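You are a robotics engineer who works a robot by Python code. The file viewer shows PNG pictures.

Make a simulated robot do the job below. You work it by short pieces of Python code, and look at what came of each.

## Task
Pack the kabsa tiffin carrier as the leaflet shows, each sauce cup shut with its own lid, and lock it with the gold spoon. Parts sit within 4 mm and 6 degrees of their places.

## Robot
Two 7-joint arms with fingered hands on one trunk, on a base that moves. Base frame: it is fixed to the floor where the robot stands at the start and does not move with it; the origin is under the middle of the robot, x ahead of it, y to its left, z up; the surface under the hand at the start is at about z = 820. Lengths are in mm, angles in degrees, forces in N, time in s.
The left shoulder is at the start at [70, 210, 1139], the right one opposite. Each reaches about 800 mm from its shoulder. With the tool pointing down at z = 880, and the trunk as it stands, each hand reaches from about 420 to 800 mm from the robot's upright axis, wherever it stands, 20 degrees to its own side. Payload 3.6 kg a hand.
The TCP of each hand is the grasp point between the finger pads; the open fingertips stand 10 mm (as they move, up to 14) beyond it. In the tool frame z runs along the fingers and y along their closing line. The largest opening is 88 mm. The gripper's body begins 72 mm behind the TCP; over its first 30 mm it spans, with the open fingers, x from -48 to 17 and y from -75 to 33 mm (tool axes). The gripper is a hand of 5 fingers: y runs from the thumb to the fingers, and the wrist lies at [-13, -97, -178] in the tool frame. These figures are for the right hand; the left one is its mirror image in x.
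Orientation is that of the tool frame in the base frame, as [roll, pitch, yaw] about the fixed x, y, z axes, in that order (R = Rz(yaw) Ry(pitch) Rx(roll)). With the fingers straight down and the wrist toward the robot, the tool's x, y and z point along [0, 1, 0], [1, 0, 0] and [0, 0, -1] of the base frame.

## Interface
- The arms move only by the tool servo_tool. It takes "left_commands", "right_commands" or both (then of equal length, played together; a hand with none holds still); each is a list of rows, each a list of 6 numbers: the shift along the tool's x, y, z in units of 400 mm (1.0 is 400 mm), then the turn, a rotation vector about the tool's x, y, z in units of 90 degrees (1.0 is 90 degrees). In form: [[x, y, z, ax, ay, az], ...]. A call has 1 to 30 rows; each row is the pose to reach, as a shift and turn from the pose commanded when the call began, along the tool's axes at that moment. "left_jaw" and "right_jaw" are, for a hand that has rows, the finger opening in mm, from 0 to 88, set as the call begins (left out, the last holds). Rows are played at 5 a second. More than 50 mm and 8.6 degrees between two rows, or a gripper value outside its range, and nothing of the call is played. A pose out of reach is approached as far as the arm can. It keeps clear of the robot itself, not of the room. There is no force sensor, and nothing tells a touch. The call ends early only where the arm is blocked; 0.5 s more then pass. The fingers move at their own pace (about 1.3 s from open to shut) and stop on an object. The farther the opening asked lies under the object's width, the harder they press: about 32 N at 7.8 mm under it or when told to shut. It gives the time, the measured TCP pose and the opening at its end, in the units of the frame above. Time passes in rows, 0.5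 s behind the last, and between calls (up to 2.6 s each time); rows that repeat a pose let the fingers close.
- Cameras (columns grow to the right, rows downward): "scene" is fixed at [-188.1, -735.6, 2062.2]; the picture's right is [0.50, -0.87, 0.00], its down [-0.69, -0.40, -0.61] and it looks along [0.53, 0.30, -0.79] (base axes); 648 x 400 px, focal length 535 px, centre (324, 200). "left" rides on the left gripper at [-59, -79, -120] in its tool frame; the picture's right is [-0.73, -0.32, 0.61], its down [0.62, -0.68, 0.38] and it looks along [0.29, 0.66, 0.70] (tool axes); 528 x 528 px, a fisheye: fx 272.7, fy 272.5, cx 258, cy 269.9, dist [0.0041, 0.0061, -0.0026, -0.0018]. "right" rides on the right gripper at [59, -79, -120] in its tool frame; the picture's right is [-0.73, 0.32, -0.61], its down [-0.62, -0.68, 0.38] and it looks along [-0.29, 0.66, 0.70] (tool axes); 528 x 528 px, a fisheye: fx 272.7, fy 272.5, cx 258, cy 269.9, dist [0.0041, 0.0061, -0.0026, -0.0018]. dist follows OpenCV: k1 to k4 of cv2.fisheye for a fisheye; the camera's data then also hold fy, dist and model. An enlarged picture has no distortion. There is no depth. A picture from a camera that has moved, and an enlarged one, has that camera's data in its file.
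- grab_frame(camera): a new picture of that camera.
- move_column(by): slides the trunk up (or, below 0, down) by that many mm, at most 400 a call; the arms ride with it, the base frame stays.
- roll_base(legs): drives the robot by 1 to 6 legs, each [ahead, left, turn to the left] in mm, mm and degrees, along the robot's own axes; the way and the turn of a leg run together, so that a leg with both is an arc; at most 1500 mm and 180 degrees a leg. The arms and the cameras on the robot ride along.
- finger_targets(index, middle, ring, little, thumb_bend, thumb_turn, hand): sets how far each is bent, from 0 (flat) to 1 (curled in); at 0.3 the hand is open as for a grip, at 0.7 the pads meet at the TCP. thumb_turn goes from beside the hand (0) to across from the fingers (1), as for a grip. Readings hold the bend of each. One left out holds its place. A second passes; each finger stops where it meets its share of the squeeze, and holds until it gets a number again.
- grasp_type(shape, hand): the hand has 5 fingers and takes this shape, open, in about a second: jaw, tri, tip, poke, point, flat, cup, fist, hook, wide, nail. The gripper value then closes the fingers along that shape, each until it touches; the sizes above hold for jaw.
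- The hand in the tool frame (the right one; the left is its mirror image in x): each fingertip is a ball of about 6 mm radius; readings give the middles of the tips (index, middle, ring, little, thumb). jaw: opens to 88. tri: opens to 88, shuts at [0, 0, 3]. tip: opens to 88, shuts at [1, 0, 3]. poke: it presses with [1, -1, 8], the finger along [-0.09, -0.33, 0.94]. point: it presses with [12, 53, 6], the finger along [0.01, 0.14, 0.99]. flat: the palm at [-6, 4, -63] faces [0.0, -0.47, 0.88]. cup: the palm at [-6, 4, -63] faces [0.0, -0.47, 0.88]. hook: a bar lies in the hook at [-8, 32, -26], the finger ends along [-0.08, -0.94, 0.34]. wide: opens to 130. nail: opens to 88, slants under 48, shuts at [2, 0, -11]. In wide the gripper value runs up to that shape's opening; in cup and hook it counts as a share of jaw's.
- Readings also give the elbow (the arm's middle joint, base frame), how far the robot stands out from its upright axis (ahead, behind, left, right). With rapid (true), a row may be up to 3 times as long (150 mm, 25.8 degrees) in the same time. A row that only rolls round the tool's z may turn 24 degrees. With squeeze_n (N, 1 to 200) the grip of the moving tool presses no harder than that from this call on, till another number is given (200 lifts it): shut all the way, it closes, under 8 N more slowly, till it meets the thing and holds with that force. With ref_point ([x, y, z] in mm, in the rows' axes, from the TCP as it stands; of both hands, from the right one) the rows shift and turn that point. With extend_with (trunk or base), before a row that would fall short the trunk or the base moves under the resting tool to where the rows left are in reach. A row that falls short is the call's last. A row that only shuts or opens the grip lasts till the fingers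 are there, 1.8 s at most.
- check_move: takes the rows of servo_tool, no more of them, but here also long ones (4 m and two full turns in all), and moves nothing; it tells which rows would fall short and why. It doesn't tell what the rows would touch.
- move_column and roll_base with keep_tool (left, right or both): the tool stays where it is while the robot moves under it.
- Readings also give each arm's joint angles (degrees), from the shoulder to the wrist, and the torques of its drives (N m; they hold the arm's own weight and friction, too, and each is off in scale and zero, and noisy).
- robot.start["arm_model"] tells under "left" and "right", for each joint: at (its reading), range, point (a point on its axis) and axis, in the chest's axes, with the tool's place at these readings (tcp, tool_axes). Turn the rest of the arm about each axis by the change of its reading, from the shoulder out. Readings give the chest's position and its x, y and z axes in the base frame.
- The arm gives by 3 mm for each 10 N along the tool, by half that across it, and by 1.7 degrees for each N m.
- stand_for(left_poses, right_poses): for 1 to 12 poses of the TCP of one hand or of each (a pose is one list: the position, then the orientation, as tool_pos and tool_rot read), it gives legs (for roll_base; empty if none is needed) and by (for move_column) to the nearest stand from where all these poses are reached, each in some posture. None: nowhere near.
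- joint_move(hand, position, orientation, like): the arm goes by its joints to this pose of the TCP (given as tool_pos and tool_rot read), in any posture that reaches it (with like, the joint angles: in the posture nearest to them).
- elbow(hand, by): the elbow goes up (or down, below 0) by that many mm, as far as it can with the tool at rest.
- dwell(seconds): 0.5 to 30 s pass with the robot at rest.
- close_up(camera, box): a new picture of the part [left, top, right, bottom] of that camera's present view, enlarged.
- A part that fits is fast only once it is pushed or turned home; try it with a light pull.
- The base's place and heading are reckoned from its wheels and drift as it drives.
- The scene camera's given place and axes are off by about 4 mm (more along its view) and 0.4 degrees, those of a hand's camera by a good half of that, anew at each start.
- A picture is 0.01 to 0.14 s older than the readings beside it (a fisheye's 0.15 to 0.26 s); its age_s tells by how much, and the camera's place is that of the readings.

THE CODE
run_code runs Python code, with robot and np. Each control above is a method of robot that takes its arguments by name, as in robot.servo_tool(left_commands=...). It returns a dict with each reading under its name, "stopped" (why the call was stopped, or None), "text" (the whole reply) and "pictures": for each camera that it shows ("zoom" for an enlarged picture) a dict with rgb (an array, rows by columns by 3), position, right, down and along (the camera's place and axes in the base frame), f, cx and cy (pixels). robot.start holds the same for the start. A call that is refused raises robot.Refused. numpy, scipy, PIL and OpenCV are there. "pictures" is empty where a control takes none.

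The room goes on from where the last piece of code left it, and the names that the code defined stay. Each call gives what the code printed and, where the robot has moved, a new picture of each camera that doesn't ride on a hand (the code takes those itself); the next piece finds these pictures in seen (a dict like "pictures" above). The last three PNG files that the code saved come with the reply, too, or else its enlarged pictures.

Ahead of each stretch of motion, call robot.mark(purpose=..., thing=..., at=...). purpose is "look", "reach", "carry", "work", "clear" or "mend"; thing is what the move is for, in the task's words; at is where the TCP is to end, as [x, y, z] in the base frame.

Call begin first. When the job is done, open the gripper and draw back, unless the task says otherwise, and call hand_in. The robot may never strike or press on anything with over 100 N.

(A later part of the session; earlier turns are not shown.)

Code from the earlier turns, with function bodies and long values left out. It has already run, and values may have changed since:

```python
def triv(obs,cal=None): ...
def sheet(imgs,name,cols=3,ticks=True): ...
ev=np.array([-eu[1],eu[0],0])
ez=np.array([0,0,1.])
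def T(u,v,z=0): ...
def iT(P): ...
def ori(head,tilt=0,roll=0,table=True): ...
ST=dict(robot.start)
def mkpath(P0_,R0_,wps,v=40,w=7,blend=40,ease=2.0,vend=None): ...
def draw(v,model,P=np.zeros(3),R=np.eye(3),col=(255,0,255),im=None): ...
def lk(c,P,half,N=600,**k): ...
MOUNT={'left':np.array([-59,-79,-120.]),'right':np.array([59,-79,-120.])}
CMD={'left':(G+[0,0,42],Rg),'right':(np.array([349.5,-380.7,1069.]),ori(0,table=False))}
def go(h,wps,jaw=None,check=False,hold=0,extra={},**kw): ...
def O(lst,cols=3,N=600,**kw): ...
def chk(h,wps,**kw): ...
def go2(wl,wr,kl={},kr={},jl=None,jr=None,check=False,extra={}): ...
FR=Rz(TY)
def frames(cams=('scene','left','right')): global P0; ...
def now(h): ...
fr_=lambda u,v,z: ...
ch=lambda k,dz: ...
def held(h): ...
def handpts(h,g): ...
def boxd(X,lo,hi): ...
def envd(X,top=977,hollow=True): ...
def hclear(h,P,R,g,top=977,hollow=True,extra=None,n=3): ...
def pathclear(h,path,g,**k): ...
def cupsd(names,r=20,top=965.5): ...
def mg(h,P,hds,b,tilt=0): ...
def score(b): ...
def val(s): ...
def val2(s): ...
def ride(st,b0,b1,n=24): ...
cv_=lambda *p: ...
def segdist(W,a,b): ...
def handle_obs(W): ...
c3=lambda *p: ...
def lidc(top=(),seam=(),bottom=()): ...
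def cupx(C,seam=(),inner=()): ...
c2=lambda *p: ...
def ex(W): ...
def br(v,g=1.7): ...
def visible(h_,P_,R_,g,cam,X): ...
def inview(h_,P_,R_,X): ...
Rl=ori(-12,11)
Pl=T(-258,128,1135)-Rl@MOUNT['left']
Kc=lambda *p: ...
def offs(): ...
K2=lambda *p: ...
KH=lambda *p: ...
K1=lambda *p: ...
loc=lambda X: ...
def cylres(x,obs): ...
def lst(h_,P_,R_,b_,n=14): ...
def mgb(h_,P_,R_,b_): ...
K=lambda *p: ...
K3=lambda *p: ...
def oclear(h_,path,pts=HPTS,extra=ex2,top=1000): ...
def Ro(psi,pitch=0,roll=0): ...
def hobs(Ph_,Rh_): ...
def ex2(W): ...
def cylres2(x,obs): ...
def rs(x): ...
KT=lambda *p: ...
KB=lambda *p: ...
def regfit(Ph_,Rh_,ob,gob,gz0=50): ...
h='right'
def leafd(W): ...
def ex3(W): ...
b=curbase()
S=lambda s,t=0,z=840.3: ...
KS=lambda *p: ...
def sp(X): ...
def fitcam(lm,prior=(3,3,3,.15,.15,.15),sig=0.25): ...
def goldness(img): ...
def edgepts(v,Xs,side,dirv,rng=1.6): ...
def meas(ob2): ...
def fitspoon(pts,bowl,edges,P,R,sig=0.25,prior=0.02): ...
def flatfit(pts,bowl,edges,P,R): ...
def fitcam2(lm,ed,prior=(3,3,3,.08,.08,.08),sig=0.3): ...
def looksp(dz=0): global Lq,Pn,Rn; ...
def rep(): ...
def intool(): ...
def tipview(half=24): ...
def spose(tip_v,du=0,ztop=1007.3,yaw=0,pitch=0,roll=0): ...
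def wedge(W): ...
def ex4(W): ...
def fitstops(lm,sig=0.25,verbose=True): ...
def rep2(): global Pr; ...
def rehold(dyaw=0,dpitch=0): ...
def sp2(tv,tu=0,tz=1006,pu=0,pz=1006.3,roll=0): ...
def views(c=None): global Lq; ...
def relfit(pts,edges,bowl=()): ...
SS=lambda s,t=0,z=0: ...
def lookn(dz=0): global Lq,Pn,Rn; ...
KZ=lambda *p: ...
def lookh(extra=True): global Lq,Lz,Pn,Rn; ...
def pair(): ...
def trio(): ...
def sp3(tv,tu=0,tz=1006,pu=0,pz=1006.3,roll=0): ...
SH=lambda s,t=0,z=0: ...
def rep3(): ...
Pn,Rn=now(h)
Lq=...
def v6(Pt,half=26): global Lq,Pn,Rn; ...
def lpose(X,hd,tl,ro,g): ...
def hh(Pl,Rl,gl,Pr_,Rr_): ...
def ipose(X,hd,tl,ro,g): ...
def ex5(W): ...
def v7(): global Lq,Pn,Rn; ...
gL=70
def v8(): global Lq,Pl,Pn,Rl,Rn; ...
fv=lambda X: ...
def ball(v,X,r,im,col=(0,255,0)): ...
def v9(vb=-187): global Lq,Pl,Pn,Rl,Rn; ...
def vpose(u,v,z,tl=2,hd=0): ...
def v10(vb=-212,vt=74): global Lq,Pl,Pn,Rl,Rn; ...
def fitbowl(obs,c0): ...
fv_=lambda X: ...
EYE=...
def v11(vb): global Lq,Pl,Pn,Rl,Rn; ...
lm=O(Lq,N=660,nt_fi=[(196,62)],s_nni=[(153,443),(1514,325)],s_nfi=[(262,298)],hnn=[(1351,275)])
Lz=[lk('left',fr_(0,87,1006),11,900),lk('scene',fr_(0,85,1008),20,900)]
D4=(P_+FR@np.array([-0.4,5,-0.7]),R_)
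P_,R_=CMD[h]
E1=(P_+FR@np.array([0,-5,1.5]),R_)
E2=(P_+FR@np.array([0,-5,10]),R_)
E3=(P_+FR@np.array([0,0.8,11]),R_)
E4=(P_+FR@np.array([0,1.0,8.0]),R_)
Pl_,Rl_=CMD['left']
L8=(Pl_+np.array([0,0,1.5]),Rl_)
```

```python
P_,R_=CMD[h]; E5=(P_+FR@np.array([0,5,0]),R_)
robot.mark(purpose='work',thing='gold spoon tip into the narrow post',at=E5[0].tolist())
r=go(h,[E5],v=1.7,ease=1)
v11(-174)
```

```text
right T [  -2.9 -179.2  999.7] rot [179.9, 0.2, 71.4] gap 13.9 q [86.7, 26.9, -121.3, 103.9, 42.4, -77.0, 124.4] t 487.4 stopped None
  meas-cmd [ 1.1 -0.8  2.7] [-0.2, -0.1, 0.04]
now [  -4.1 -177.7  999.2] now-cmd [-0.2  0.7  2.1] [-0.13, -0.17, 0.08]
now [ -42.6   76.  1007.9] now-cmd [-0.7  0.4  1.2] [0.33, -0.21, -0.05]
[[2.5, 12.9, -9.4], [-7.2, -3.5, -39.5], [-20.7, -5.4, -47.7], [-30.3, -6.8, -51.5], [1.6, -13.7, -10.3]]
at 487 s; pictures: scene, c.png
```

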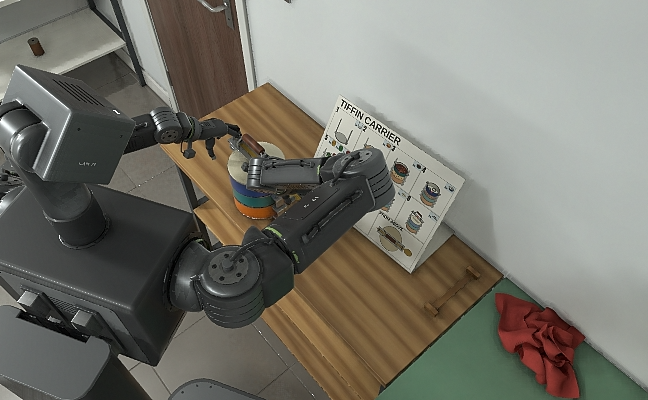

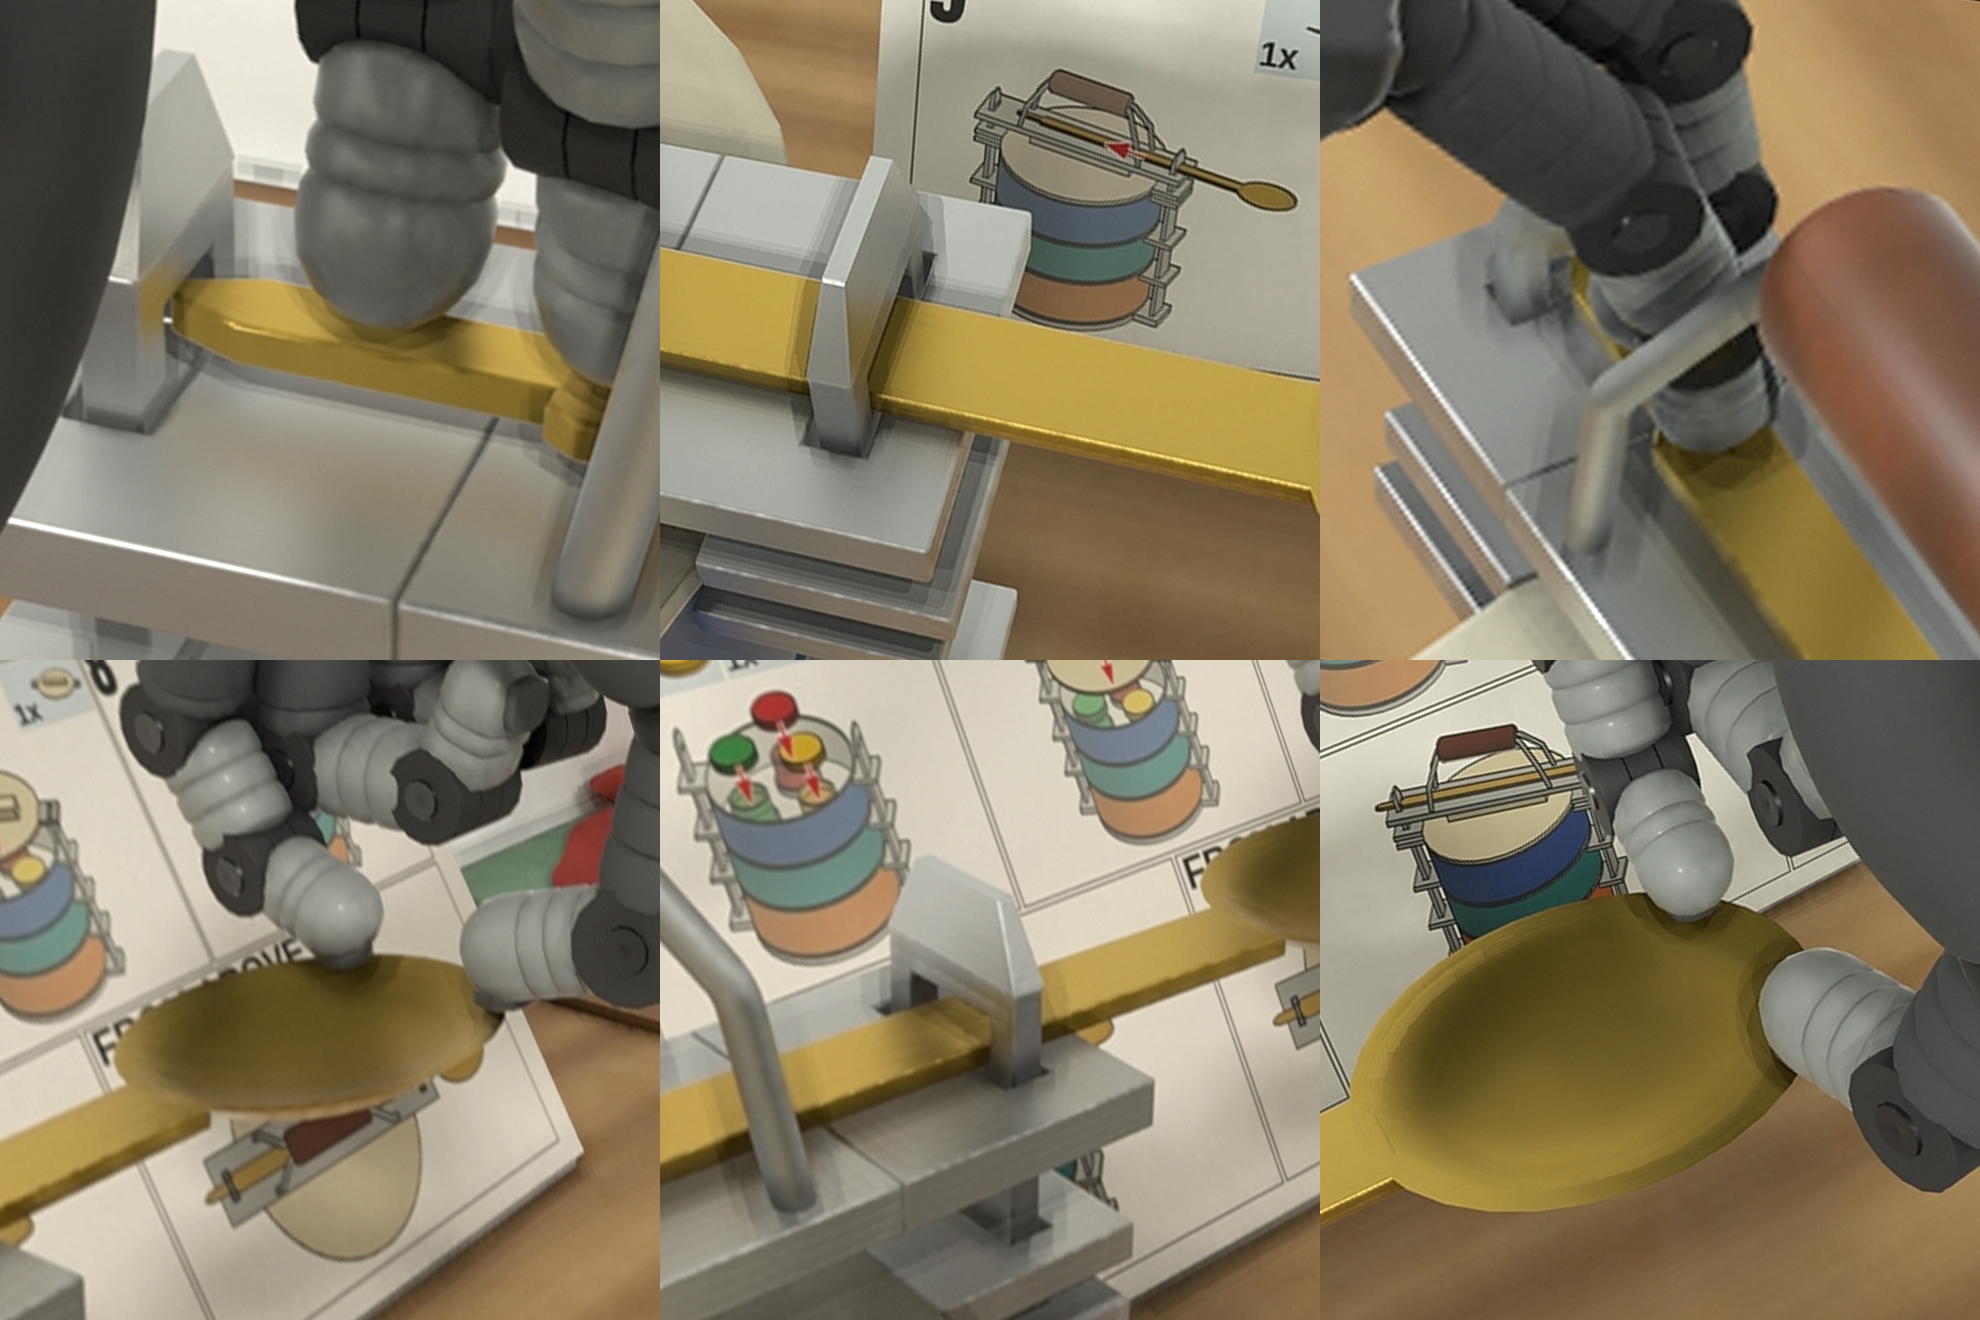

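```python
lm=O(Lq,N=660,nt_fi=[(194,52)],s_nni=[(151,433),(1514,325)],nb_ni=[(137,283)],hnn=[(1351,275)]); fitstops(lm)
Lz=[lk('left',fr_(0,87,1006),11,900),lk('scene',fr_(0,80,1008),22,900)]
sheet([draw(v,EYE,im=br(v,1.45),col=(0,255,0)) for v in Lz],'c.png')
X,e=triv(K((546,396),(1655,438))); print('shoulder near corner',fv(X),e)
```

```text
[('left', [1.44, -0.46, 0.57, 0.01, 0.04, -0.01]), ('scene', [-0.01, -0.07, -0.03, 0.0, -0.0, 0.0])] 
 res [-0.1, 0.2, 0.1, 0.0, 0.1, 0.1, 0.0, -0.2, -0.1, -0.1]
shoulder near corner [  -5.2   65.2 1008.2] [0.58, 0.58]
at 487 s; pictures: c.png
```

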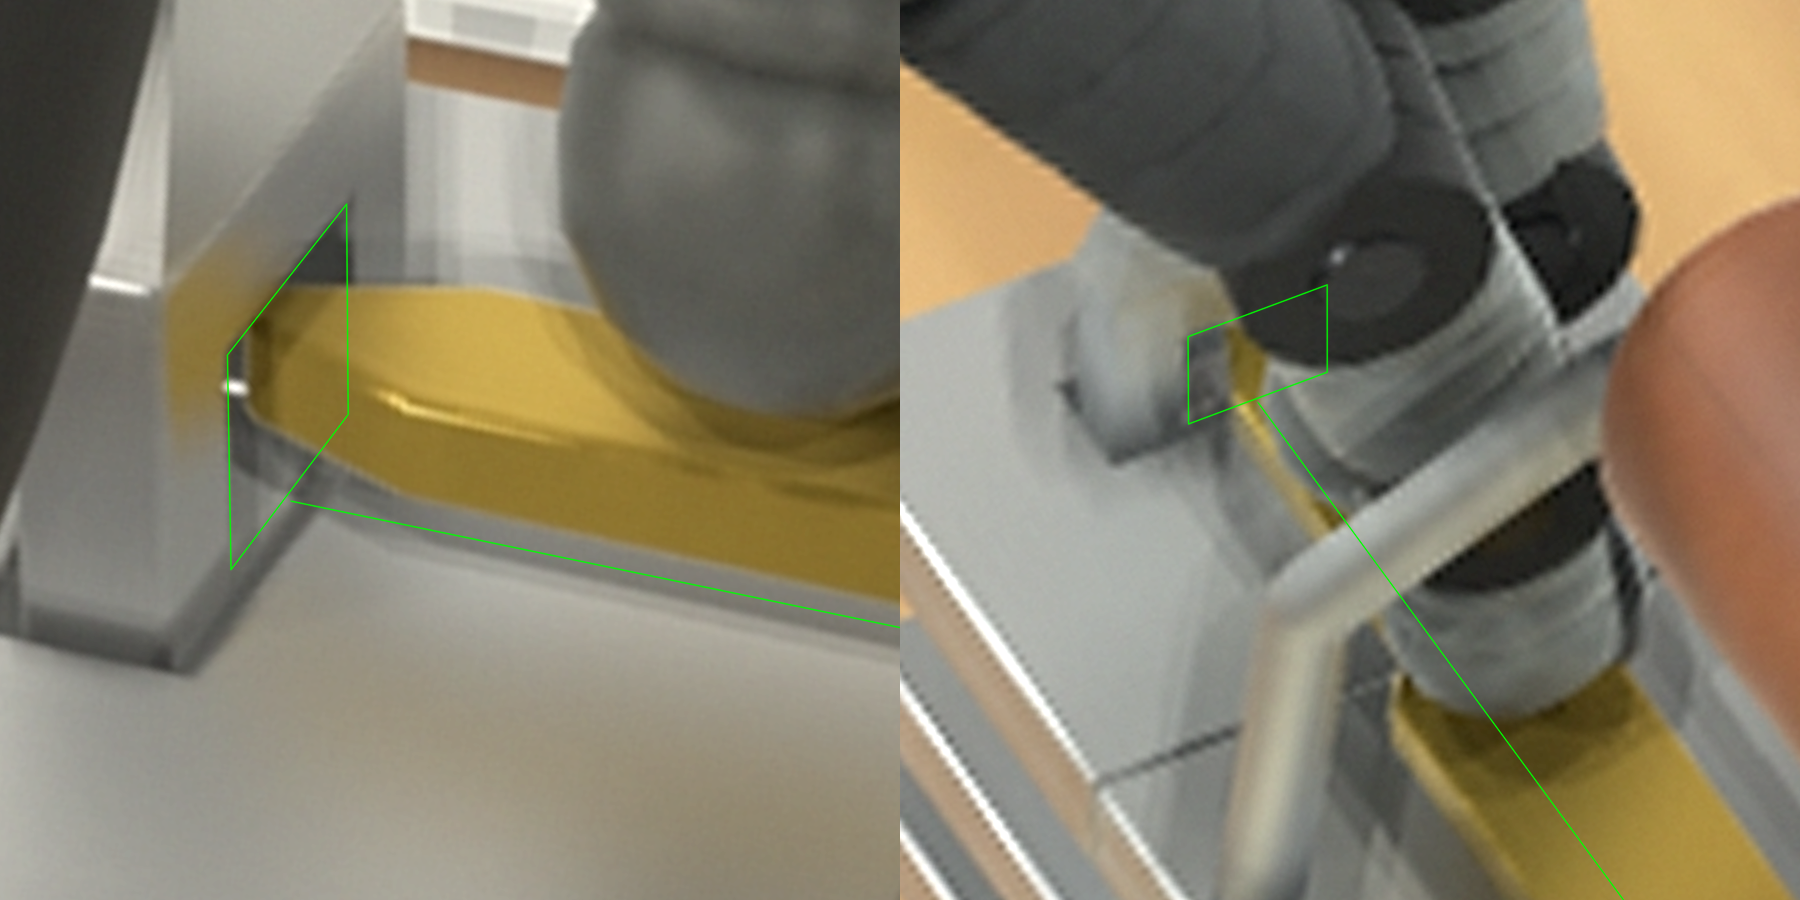

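```python
P_,R_=CMD[h]; E6=(P_+FR@np.array([0,0.3,1.0]),R_); E7=(P_+FR@np.array([0,4.3,1.0]),R_)
Pl_,Rl_=CMD['left']; L9=(Pl_+FR@np.array([0,0.3,-1.0]),Rl_); L10=(Pl_+FR@np.array([0,4.3,-1.0]),Rl_)
robot.mark(purpose='work',thing='gold spoon tip into the narrow post',at=E7[0].tolist())
r=go2([L9,L10],[E6,E7],kl=dict(v=1.2,blend=0.3,ease=1),kr=dict(v=1.2,blend=0.3,ease=1))
v11(-171)
```

```text
left T [ -42.2   79.9 1005.5] rot [167.0, -0.2, 65.2] gap 69.7 q [46.9, 38.1, -63.2, 85.6, 50.1, -35.2, 9.4] t 488.9 stopped None
  meas-cmd [-0.3  0.  -0.2]
right T [  -3.8 -173.9 1001. ] rot [179.9, 0.2, 71.4] gap 15.7 q [88.9, 24.7, -124.1, 103.0, 44.3, -75.2, 126.2] t 488.9 stopped None
  meas-cmd [0.1 0.2 3. ]
now [  -6.5 -173.9 1000.2] now-cmd [-2.6  0.2  2.2] [-0.18, -0.09, 0.15]
now [ -42.7   79.9 1004.8] now-cmd [-0.7 -0.  -0.9] [0.16, 0.04, -0.08]
[[2.7, 14.4, -10.6], [-7.2, -3.5, -39.5], [-20.7, -5.4, -47.7], [-30.3, -6.8, -51.5], [1.6, -13.7, -10.3]]
at 489 s; pictures: scene, c.png
```

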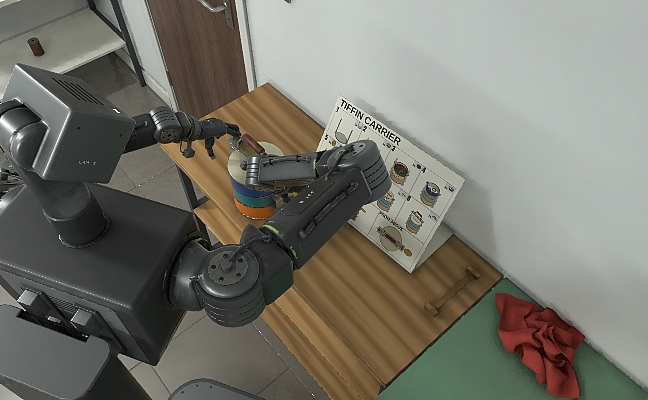

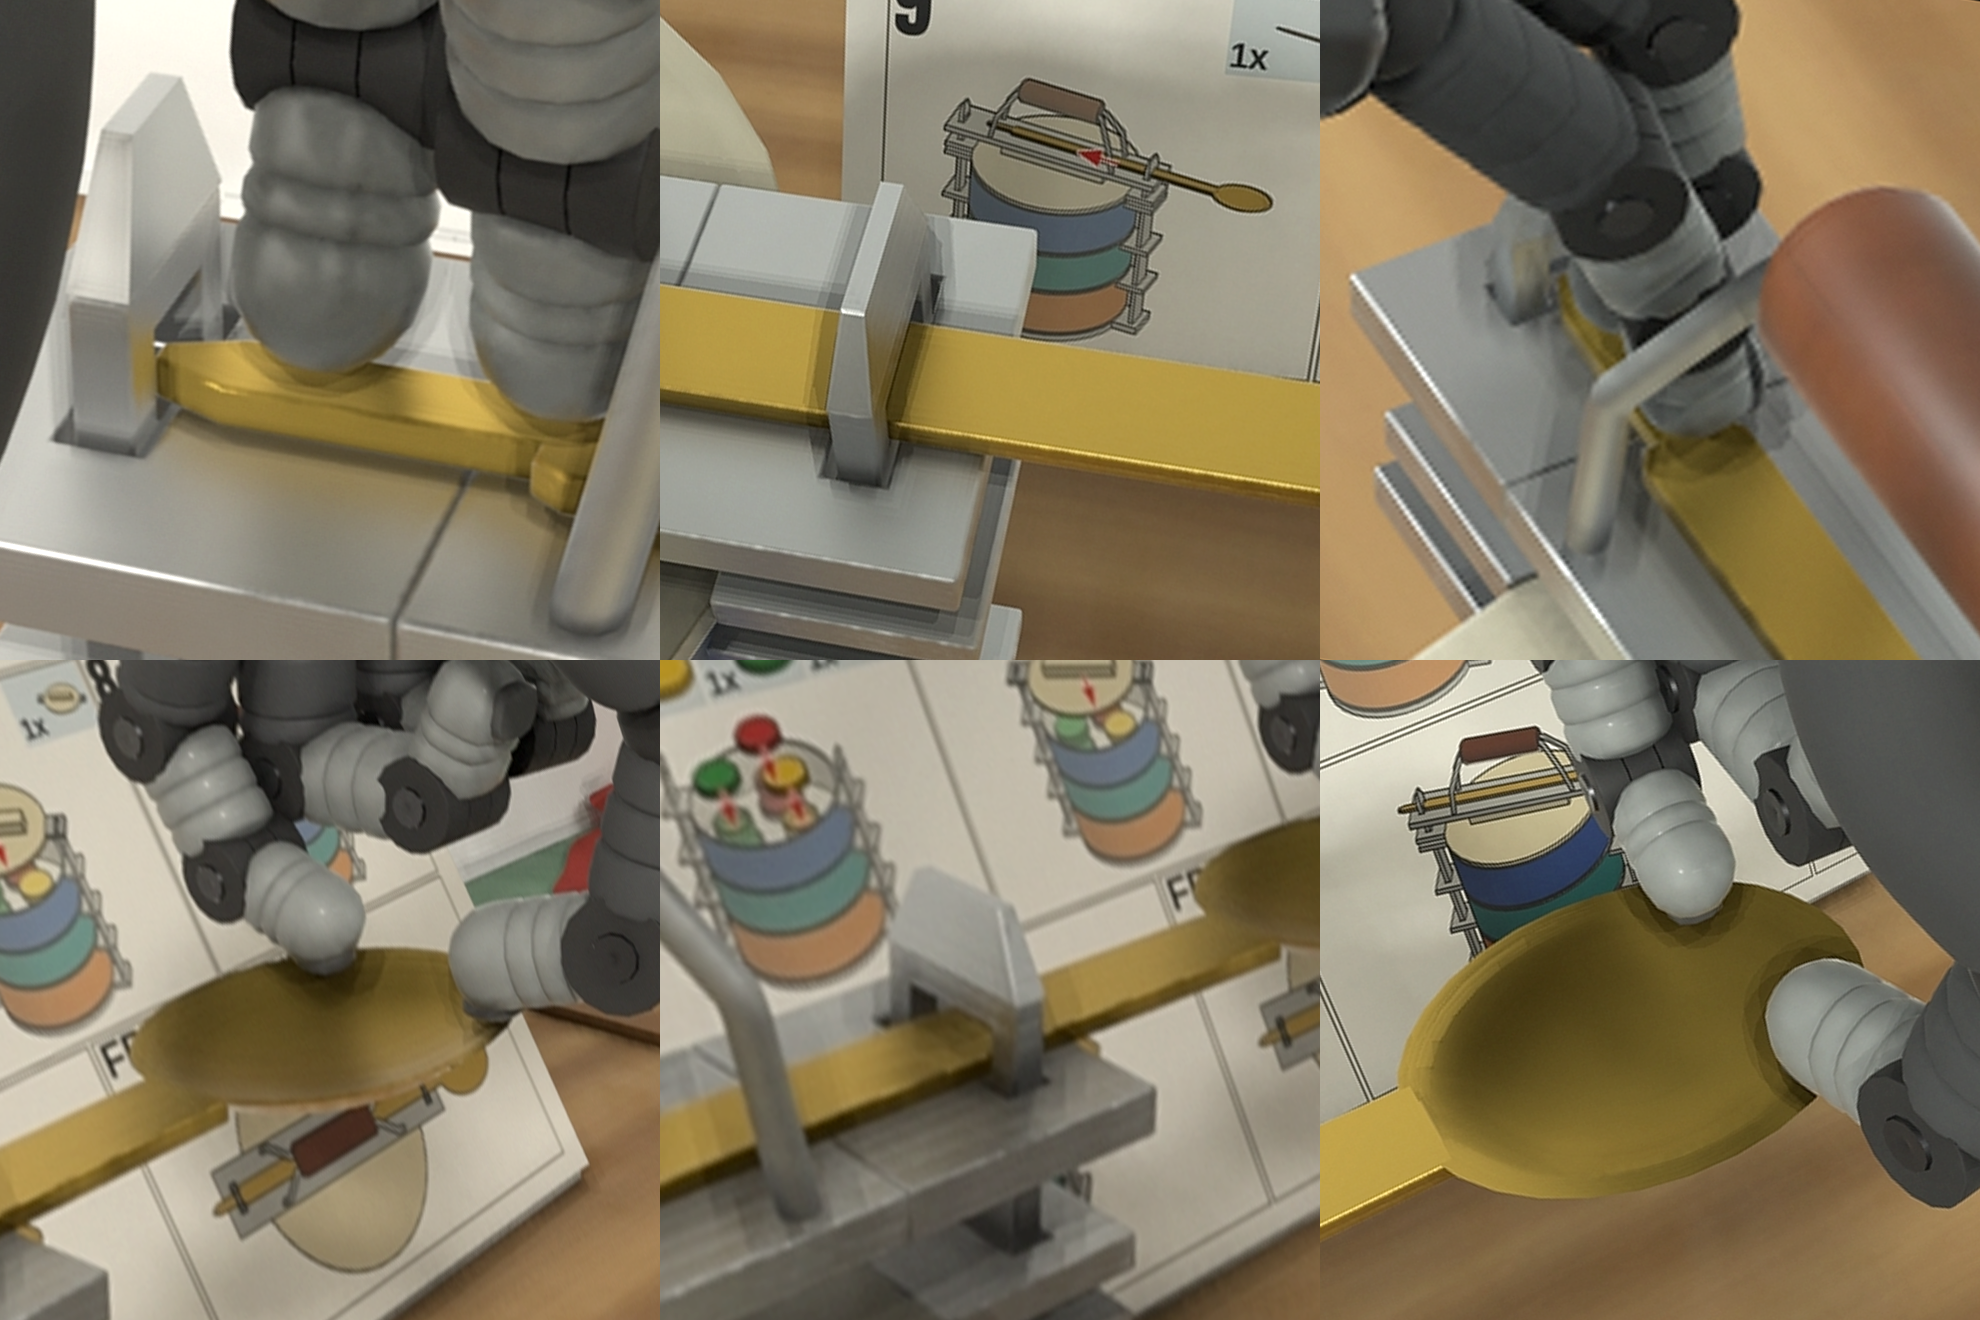

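```python
lm=O(Lq,N=660,nt_fi=[(181,77)],nt_fo=[(149,74)],nt_ni=[(132,135)],nt_no=[(100,131)],s_nni=[(144,458),(1514,325)],s_nno=[(50,438)],nb_ni=[(129,305)],nb_no=[(70,294)],hnn=[(1351,275)]); fitstops(lm)
Lz=[lk('left',fr_(0,87,1006),11,900),lk('scene',fr_(0,80,1008),22,900)]
sheet([draw(v,EYE,im=br(v,1.45),col=(0,255,0)) for v in Lz],'c.png')
X,e=triv(K((532,452),(1645,450))); print('shoulder near corner',fv(X),e)
for nm,(x,y),z in [('shoulder near bottom',(532,494),1003),('tip near bottom',(158,398),1003),('tip near top',(157,360),1005.5),('taper near bottom',(222,425),1003),('shoulder base',(528,479),1003)]:
    v,a,c=K((x,y))[0]; print(nm,fv(v.onplane(a,c,fr_(0,0,z),ez)))
```

```text
[('left', [0.82, -1.56, 0.63, 0.04, 0.02, -0.0]), ('scene', [-0.01, -0.07, -0.03, 0.0, -0.0, 0.0])] 
 res [-0.0, 0.1, 0.0, -0.0, 0.0, 0.1, 0.0, 0.1, 0.1, -0.1, 0.1, 0.1, 0.1, 0.1, -0.0, -0.2, -0.1, -0.1, -0.1, -0.1]
shoulder near corner [  -6.1   65.6 1006.3] [0.33, 0.33]
shoulder near bottom [  -5.    65.9 1003. ]
tip near bottom [  -2.    90.4 1003. ]
tip near top [  -1.6   90.6 1005.5]
taper near bottom [  -3.7   85.7 1003. ]
shoulder base [  -3.6   66.5 1003. ]
at 489 s; pictures: c.png
```

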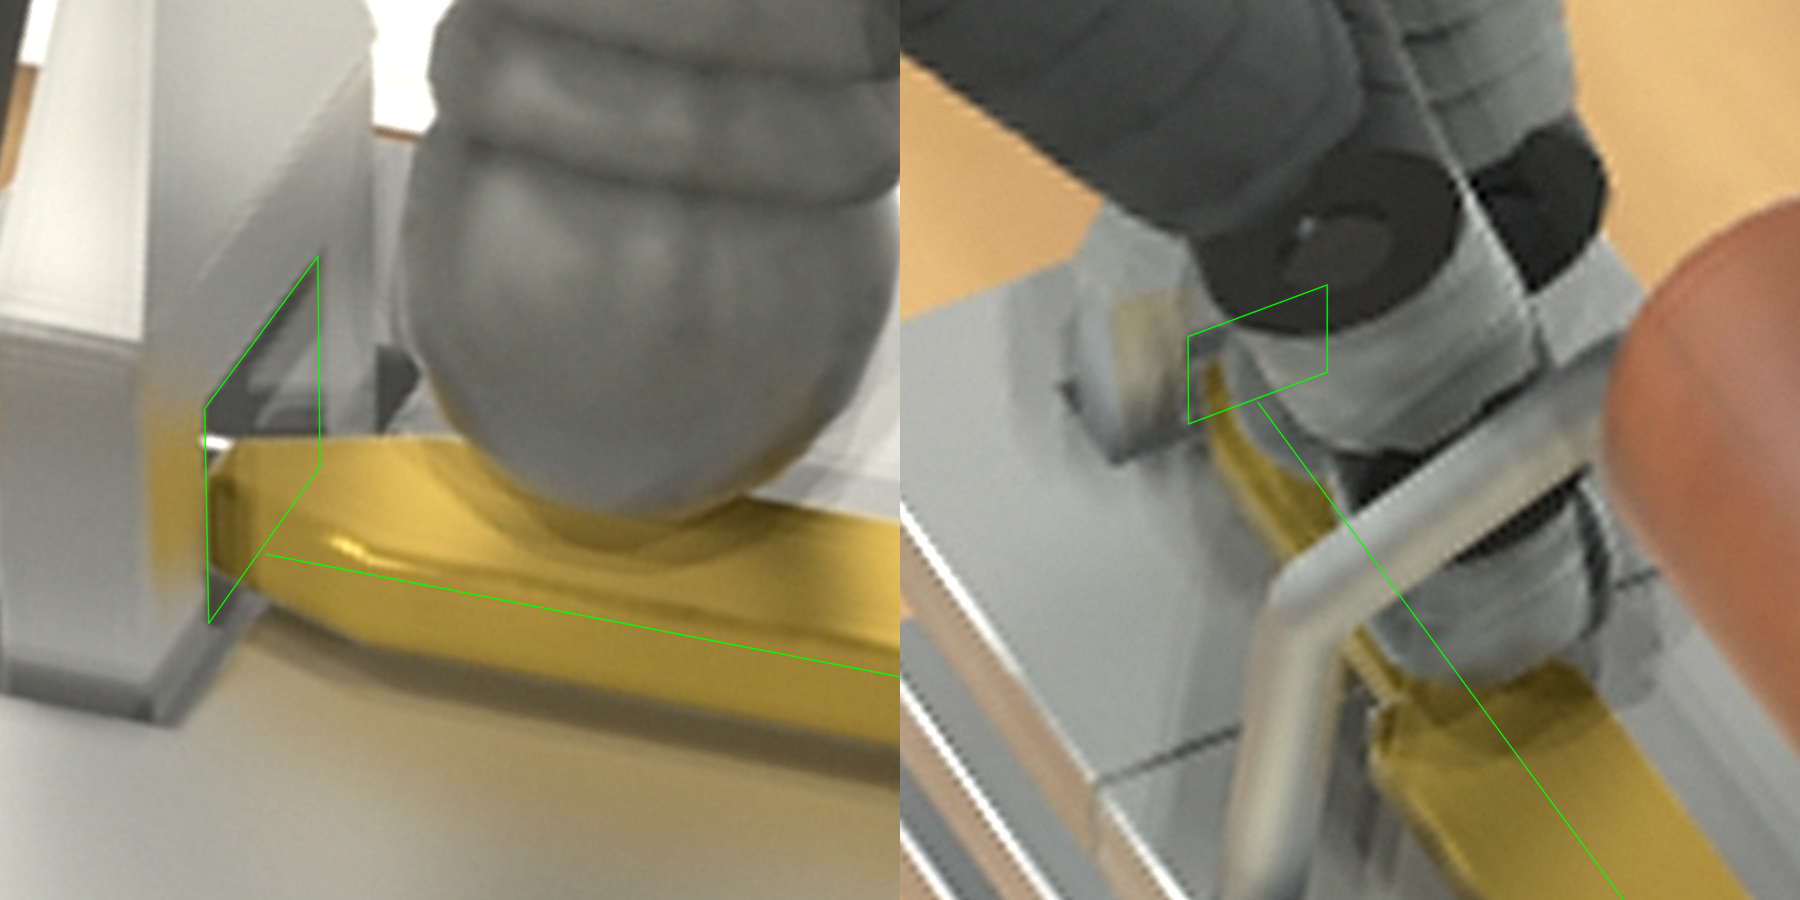

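```python
Pl_,Rl_=CMD['left']; print(fv(Pl_+Rl_@np.array([-8.1,41,2.8])))
for X in [(-40,75,1075),(-60,90,1090),(-60,105,1085),(-80,100,1100),(-90,110,1070)]:
  for o in [(-6,13,0),(-12,11,0),(-12,20,0)]:
    P,R=ipose(fr_(*X),*o,gL); cam=P+R@MOUNT['left']
    print(X,o,fv(cam).round(0),mgb('left',P,R,b),[visible('left',P,R,gL,cam,fr_(*t))[0] for t in [(0,89,1005),(0,115,1005),(0,66,1005),(0,-95,1005)]],hclear('left',P,R,gL,top=992,hollow=False,extra=ex5,n=1))
```

```text
[  -0.7   65.8 1012.2]
(-40, 75, 1075) (-6, 13, 0) [-189.   39. 1168.] 44 [21.0, 15.0, 26.1, 60.4] [(45.8, 'wire', 'idx')]
(-40, 75, 1075) (-12, 11, 0) [-189.   54. 1173.] 48 [19.9, 13.5, 22.8, 55.4] [(45.8, 'wire', 'idx')]
(-40, 75, 1075) (-12, 20, 0) [-202.   57. 1149.] 47 [21.0, 12.0, 28.8, 59.3] [(45.8, 'wire', 'idx')]
(-60, 90, 1090) (-6, 13, 0) [-209.   54. 1183.] 41 [23.5, 19.9, 32.7, 60.5] [(74.8, 'wire', 'idx')]
(-60, 90, 1090) (-12, 11, 0) [-209.   69. 1188.] 45 [19.9, 19.6, 27.8, 55.4] [(74.7, 'wire', 'idx')]
(-60, 90, 1090) (-12, 20, 0) [-222.   72. 1164.] 44 [26.7, 18.6, 33.2, 59.2] [(74.7, 'wire', 'idx')]
(-60, 105, 1085) (-6, 13, 0) [-209.   69. 1178.] 43 [27.2, 18.4, 38.0, 66.6] [(76.5, 'npost', 'idx')]
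(-60, 105, 1085) (-12, 11, 0) [-209.   84. 1183.] 48 [22.5, 16.0, 33.6, 60.5] [(76.5, 'npost', 'idx')]
(-60, 105, 1085) (-12, 20, 0) [-222.   87. 1159.] 47 [29.8, 23.3, 36.7, 60.5] [(76.5, 'npost', 'idx')]
(-80, 100, 1100) (-6, 13, 0) [-229.   64. 1193.] 37 [25.4, 17.6, 36.0, 60.3] [(98.4, 'wire', 'idx')]
(-80, 100, 1100) (-12, 11, 0) [-229.   79. 1198.] 42 [20.2, 15.1, 29.9, 55.1] [(98.4, 'wire', 'idx')]
(-80, 100, 1100) (-12, 20, 0) [-242.   82. 1174.] 40 [29.0, 22.5, 35.2, 55.3] [(98.3, 'wire', 'idx')]
(-90, 110, 1070) (-6, 13, 0) [-239.   74. 1163.] 40 [21.6, 6.1, 35.6, 61.4] [(90.6, 'npost', 'idx')]
(-90, 110, 1070) (-12, 11, 0) [-239.   89. 1168.] 44 [15.6, 0.1, 29.3, 60.0] [(90.5, 'npost', 'idx')]
(-90, 110, 1070) (-12, 20, 0) [-252.   92. 1144.] 43 [18.3, 7.9, 30.9, 59.8] [(90.5, 'npost', 'idx')]
at 489 s; pictures: none, as the robot has not moved
```

```python
P_,R_=CMD[h]; print(iT(P_))
G1=(P_+FR@np.array([0.2,0,7]),R_); G2=(P_+FR@np.array([0.7,-19,7]),R_); G3=(P_+FR@np.array([0.7,-19.5,-6.7]),R_); G4=(P_+FR@np.array([0.7,-8,-6.7]),R_)
M1=(Pl_+FR@np.array([0,0.5,40]),Rl_); M2=ipose(fr_(-65,95,1088),-10,16,0,gL)
kl=dict(v=9,w=2,blend=14,ease=3); kr=dict(v=4,blend=[3,4,2.5],ease=1.5)
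print(pathclear('left',mkpath(Pl_,Rl_,[M1,M2],**kl)[1:],gL,top=985,hollow=False,extra=ex5),iT(G4[0]))
robot.mark(purpose='work',thing='gold spoon (push it home by its bowl)',at=G4[0].tolist())
r=go2([M1,M2],[G1,G2,G3,G4],kl=kl,kr=kr)
def v12(vb):
    global Lq,Pn,Rn,Pl,Rl
    frames(); Pn,Rn=now(h); Pl,Rl=now('left'); Pt=fr_(0,-100,1008); print(ST['right_fingertips'])
    Lq=[lk('left',fr_(0,88,1008),30,660),lk('right',Pt,30,660),lk('scene',fr_(0,88,1010),32,660),lk('left',fr_(0,vb+10,1008),40,660),lk('left',fr_(0,-95,1008),36,660),lk('right',fr_(0,vb+8,1005),38,660)]
    sheet([br(v,1.2) for v in Lq],'c.png')
v12(-176)
```

```text
[  -4.  -174.1  998. ]
[('npost', (3.1, 'mid', 0)), ('wire', (6.8, 'idx', 0)), ('plate', (8.9, 'idx', 0)), ('grip', (13.9, 'idx', 0))] [  -3.3 -182.1  991.3]
left T [-103.6  112.8 1079.8] rot [163.7, 0.0, 61.1] gap 69.7 q [47.2, 55.0, -59.3, 101.5, 65.0, -35.2, 1.3] t 492.6 stopped None
  meas-cmd [1.4 1.5 0.4]
right T [  -3.2 -183.6  991.6] rot [179.9, 0.2, 71.4] gap 15.3 q [88.2, 25.6, -125.2, 103.5, 42.8, -74.5, 127.0] t 492.6 stopped None
  meas-cmd [ 0.1 -1.6  0.3]
now [  -4.2 -182.2  992.3] now-cmd [-0.9 -0.1  1. ] [-0.02, -0.08, 0.07]
now [-104.2  110.9 1078.2] now-cmd [ 0.7 -0.5 -1.2] [-0.06, -0.34, -0.2]
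[[2.7, 12.9, -10.0], [-7.2, -3.5, -39.5], [-20.7, -5.4, -47.7], [-30.3, -6.8, -51.5], [1.6, -13.7, -10.3]]
at 493 s; pictures: scene, c.png
```

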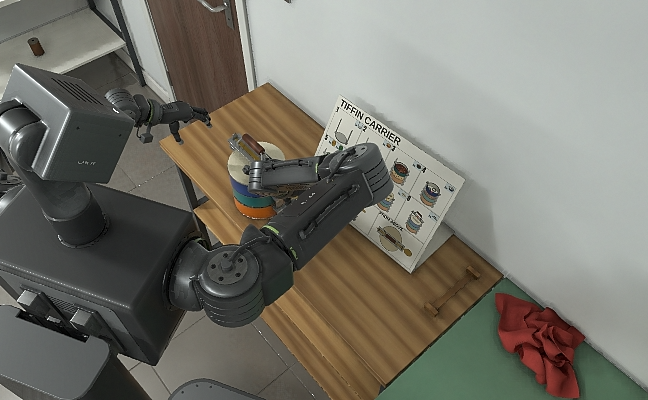

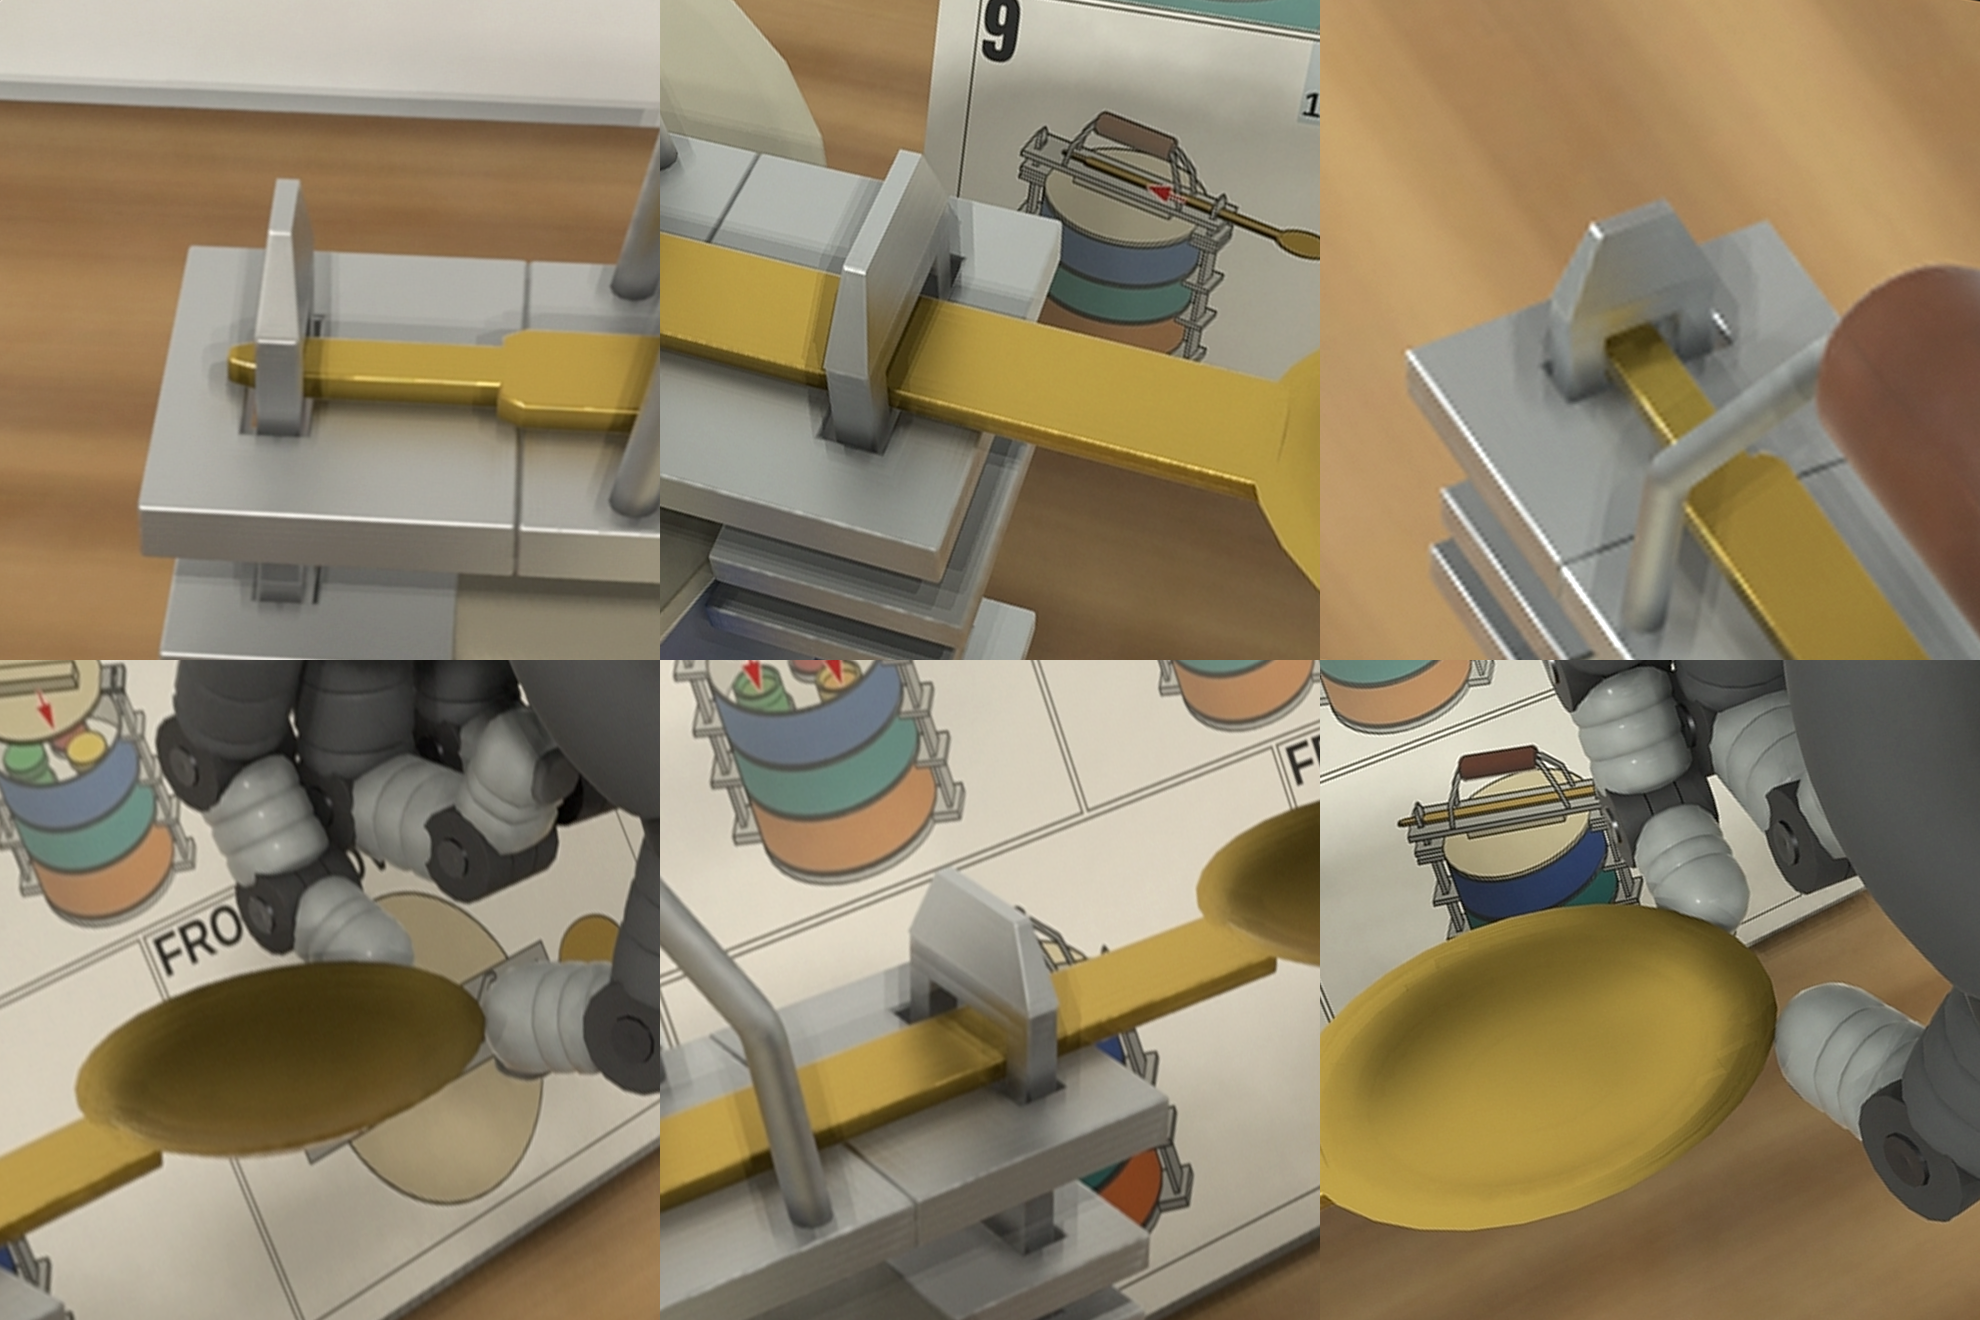

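```python
P_,R_=CMD[h]; G5=(P_+FR@np.array([0,18.2,0.2]),R_)
robot.mark(purpose='work',thing='gold spoon (push it home)',at=G5[0].tolist())
r=go(h,[G5],v=3,ease=2)
v12(-158)
```

```text
right T [  -3.6 -163.4  992.1] rot [179.9, 0.2, 71.4] gap 15.3 q [88.1, 22.5, -124.5, 100.2, 44.7, -74.2, 126.4] t 494.7 stopped None
  meas-cmd [-0.3  0.5  0.6] [-0.2, -0.1, 0.04]
now [  -3.1 -162.4  992.4] now-cmd [0.2 1.4 0.9] [-0.01, -0.16, 0.13]
now [-104.4  111.  1078.5] now-cmd [ 0.5 -0.3 -0.9] [-0.1, -0.27, -0.19]
[[2.7, 12.9, -10.0], [-7.2, -3.5, -39.5], [-20.7, -5.4, -47.7], [-30.3, -6.8, -51.5], [1.6, -13.7, -10.3]]
at 495 s; pictures: scene, c.png
```

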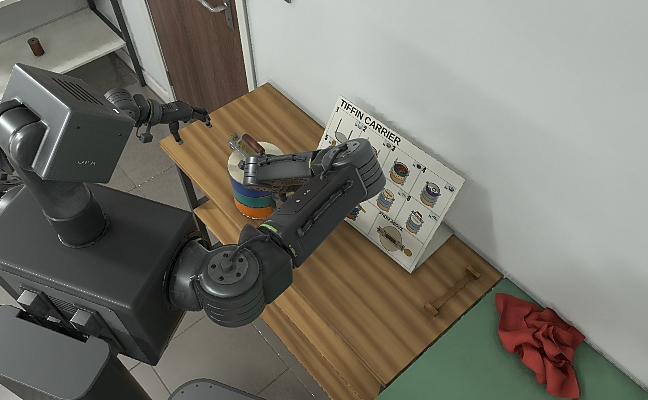

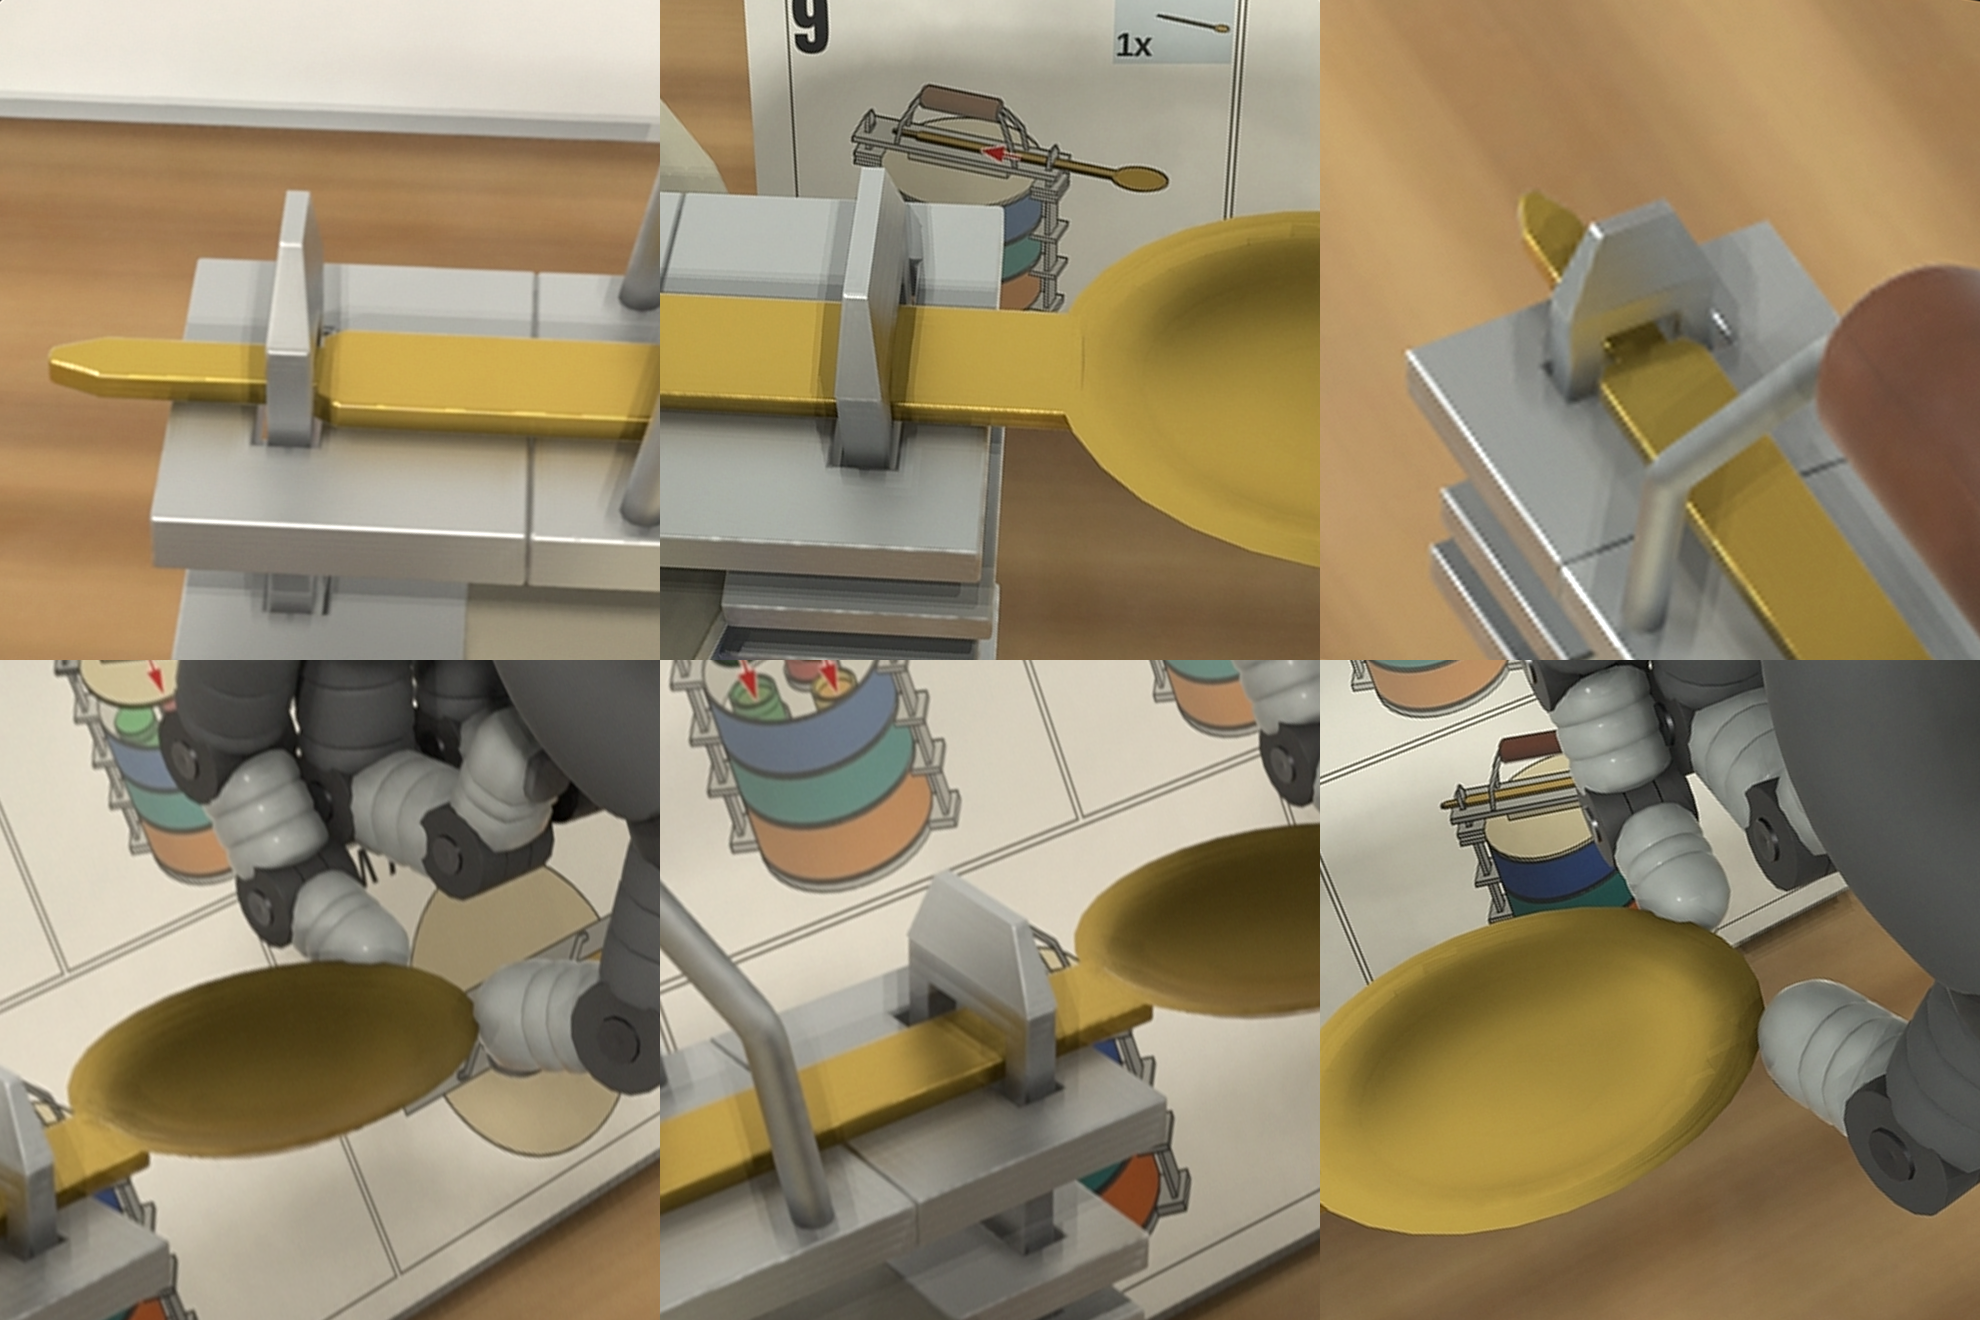

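```python
P_,R_=CMD[h]; H1=(P_+FR@np.array([0,-35,8]),R_); H2=(T(-55,-255,1085),ori(5,-10,0))
print(mgb(h,*H2,b),chk(h,[H1,H2],v=18,w=3,blend=18))
robot.mark(purpose='clear',thing='gold spoon',at=H2[0].tolist())
r=go(h,[H1,H2],jaw=70,v=18,w=3,blend=18,ease=2.5)
frames(); Pn,Rn=now(h)
Lq=[lk('left',fr_(0,-25,940),170,660),lk('scene',fr_(0,-25,940),170,660),lk('right',fr_(0,-60,940),150,660),lk('left',fr_(0,92,1008),30,660),lk('scene',fr_(0,92,1010),32,660),lk('right',fr_(0,-120,1005),55,660)]
sheet([br(v,1.15) for v in Lq],'c.png')
```

```text
12 every row is in reach
right T [ -53.2 -254.7 1086. ] rot [-170.1, 0.2, 76.1] gap 70.5 q [105.1, 43.8, -124.6, 128.7, 56.7, -75.1, 117.0] t 497.3 stopped None
  meas-cmd [1.8 0.3 1. ] [-0.19, -0.12, -0.26]
now [ -54.8 -253.8 1085.4] now-cmd [0.2 1.2 0.4] [-0.12, -0.13, -0.06]
at 497 s; pictures: scene, c.png
```

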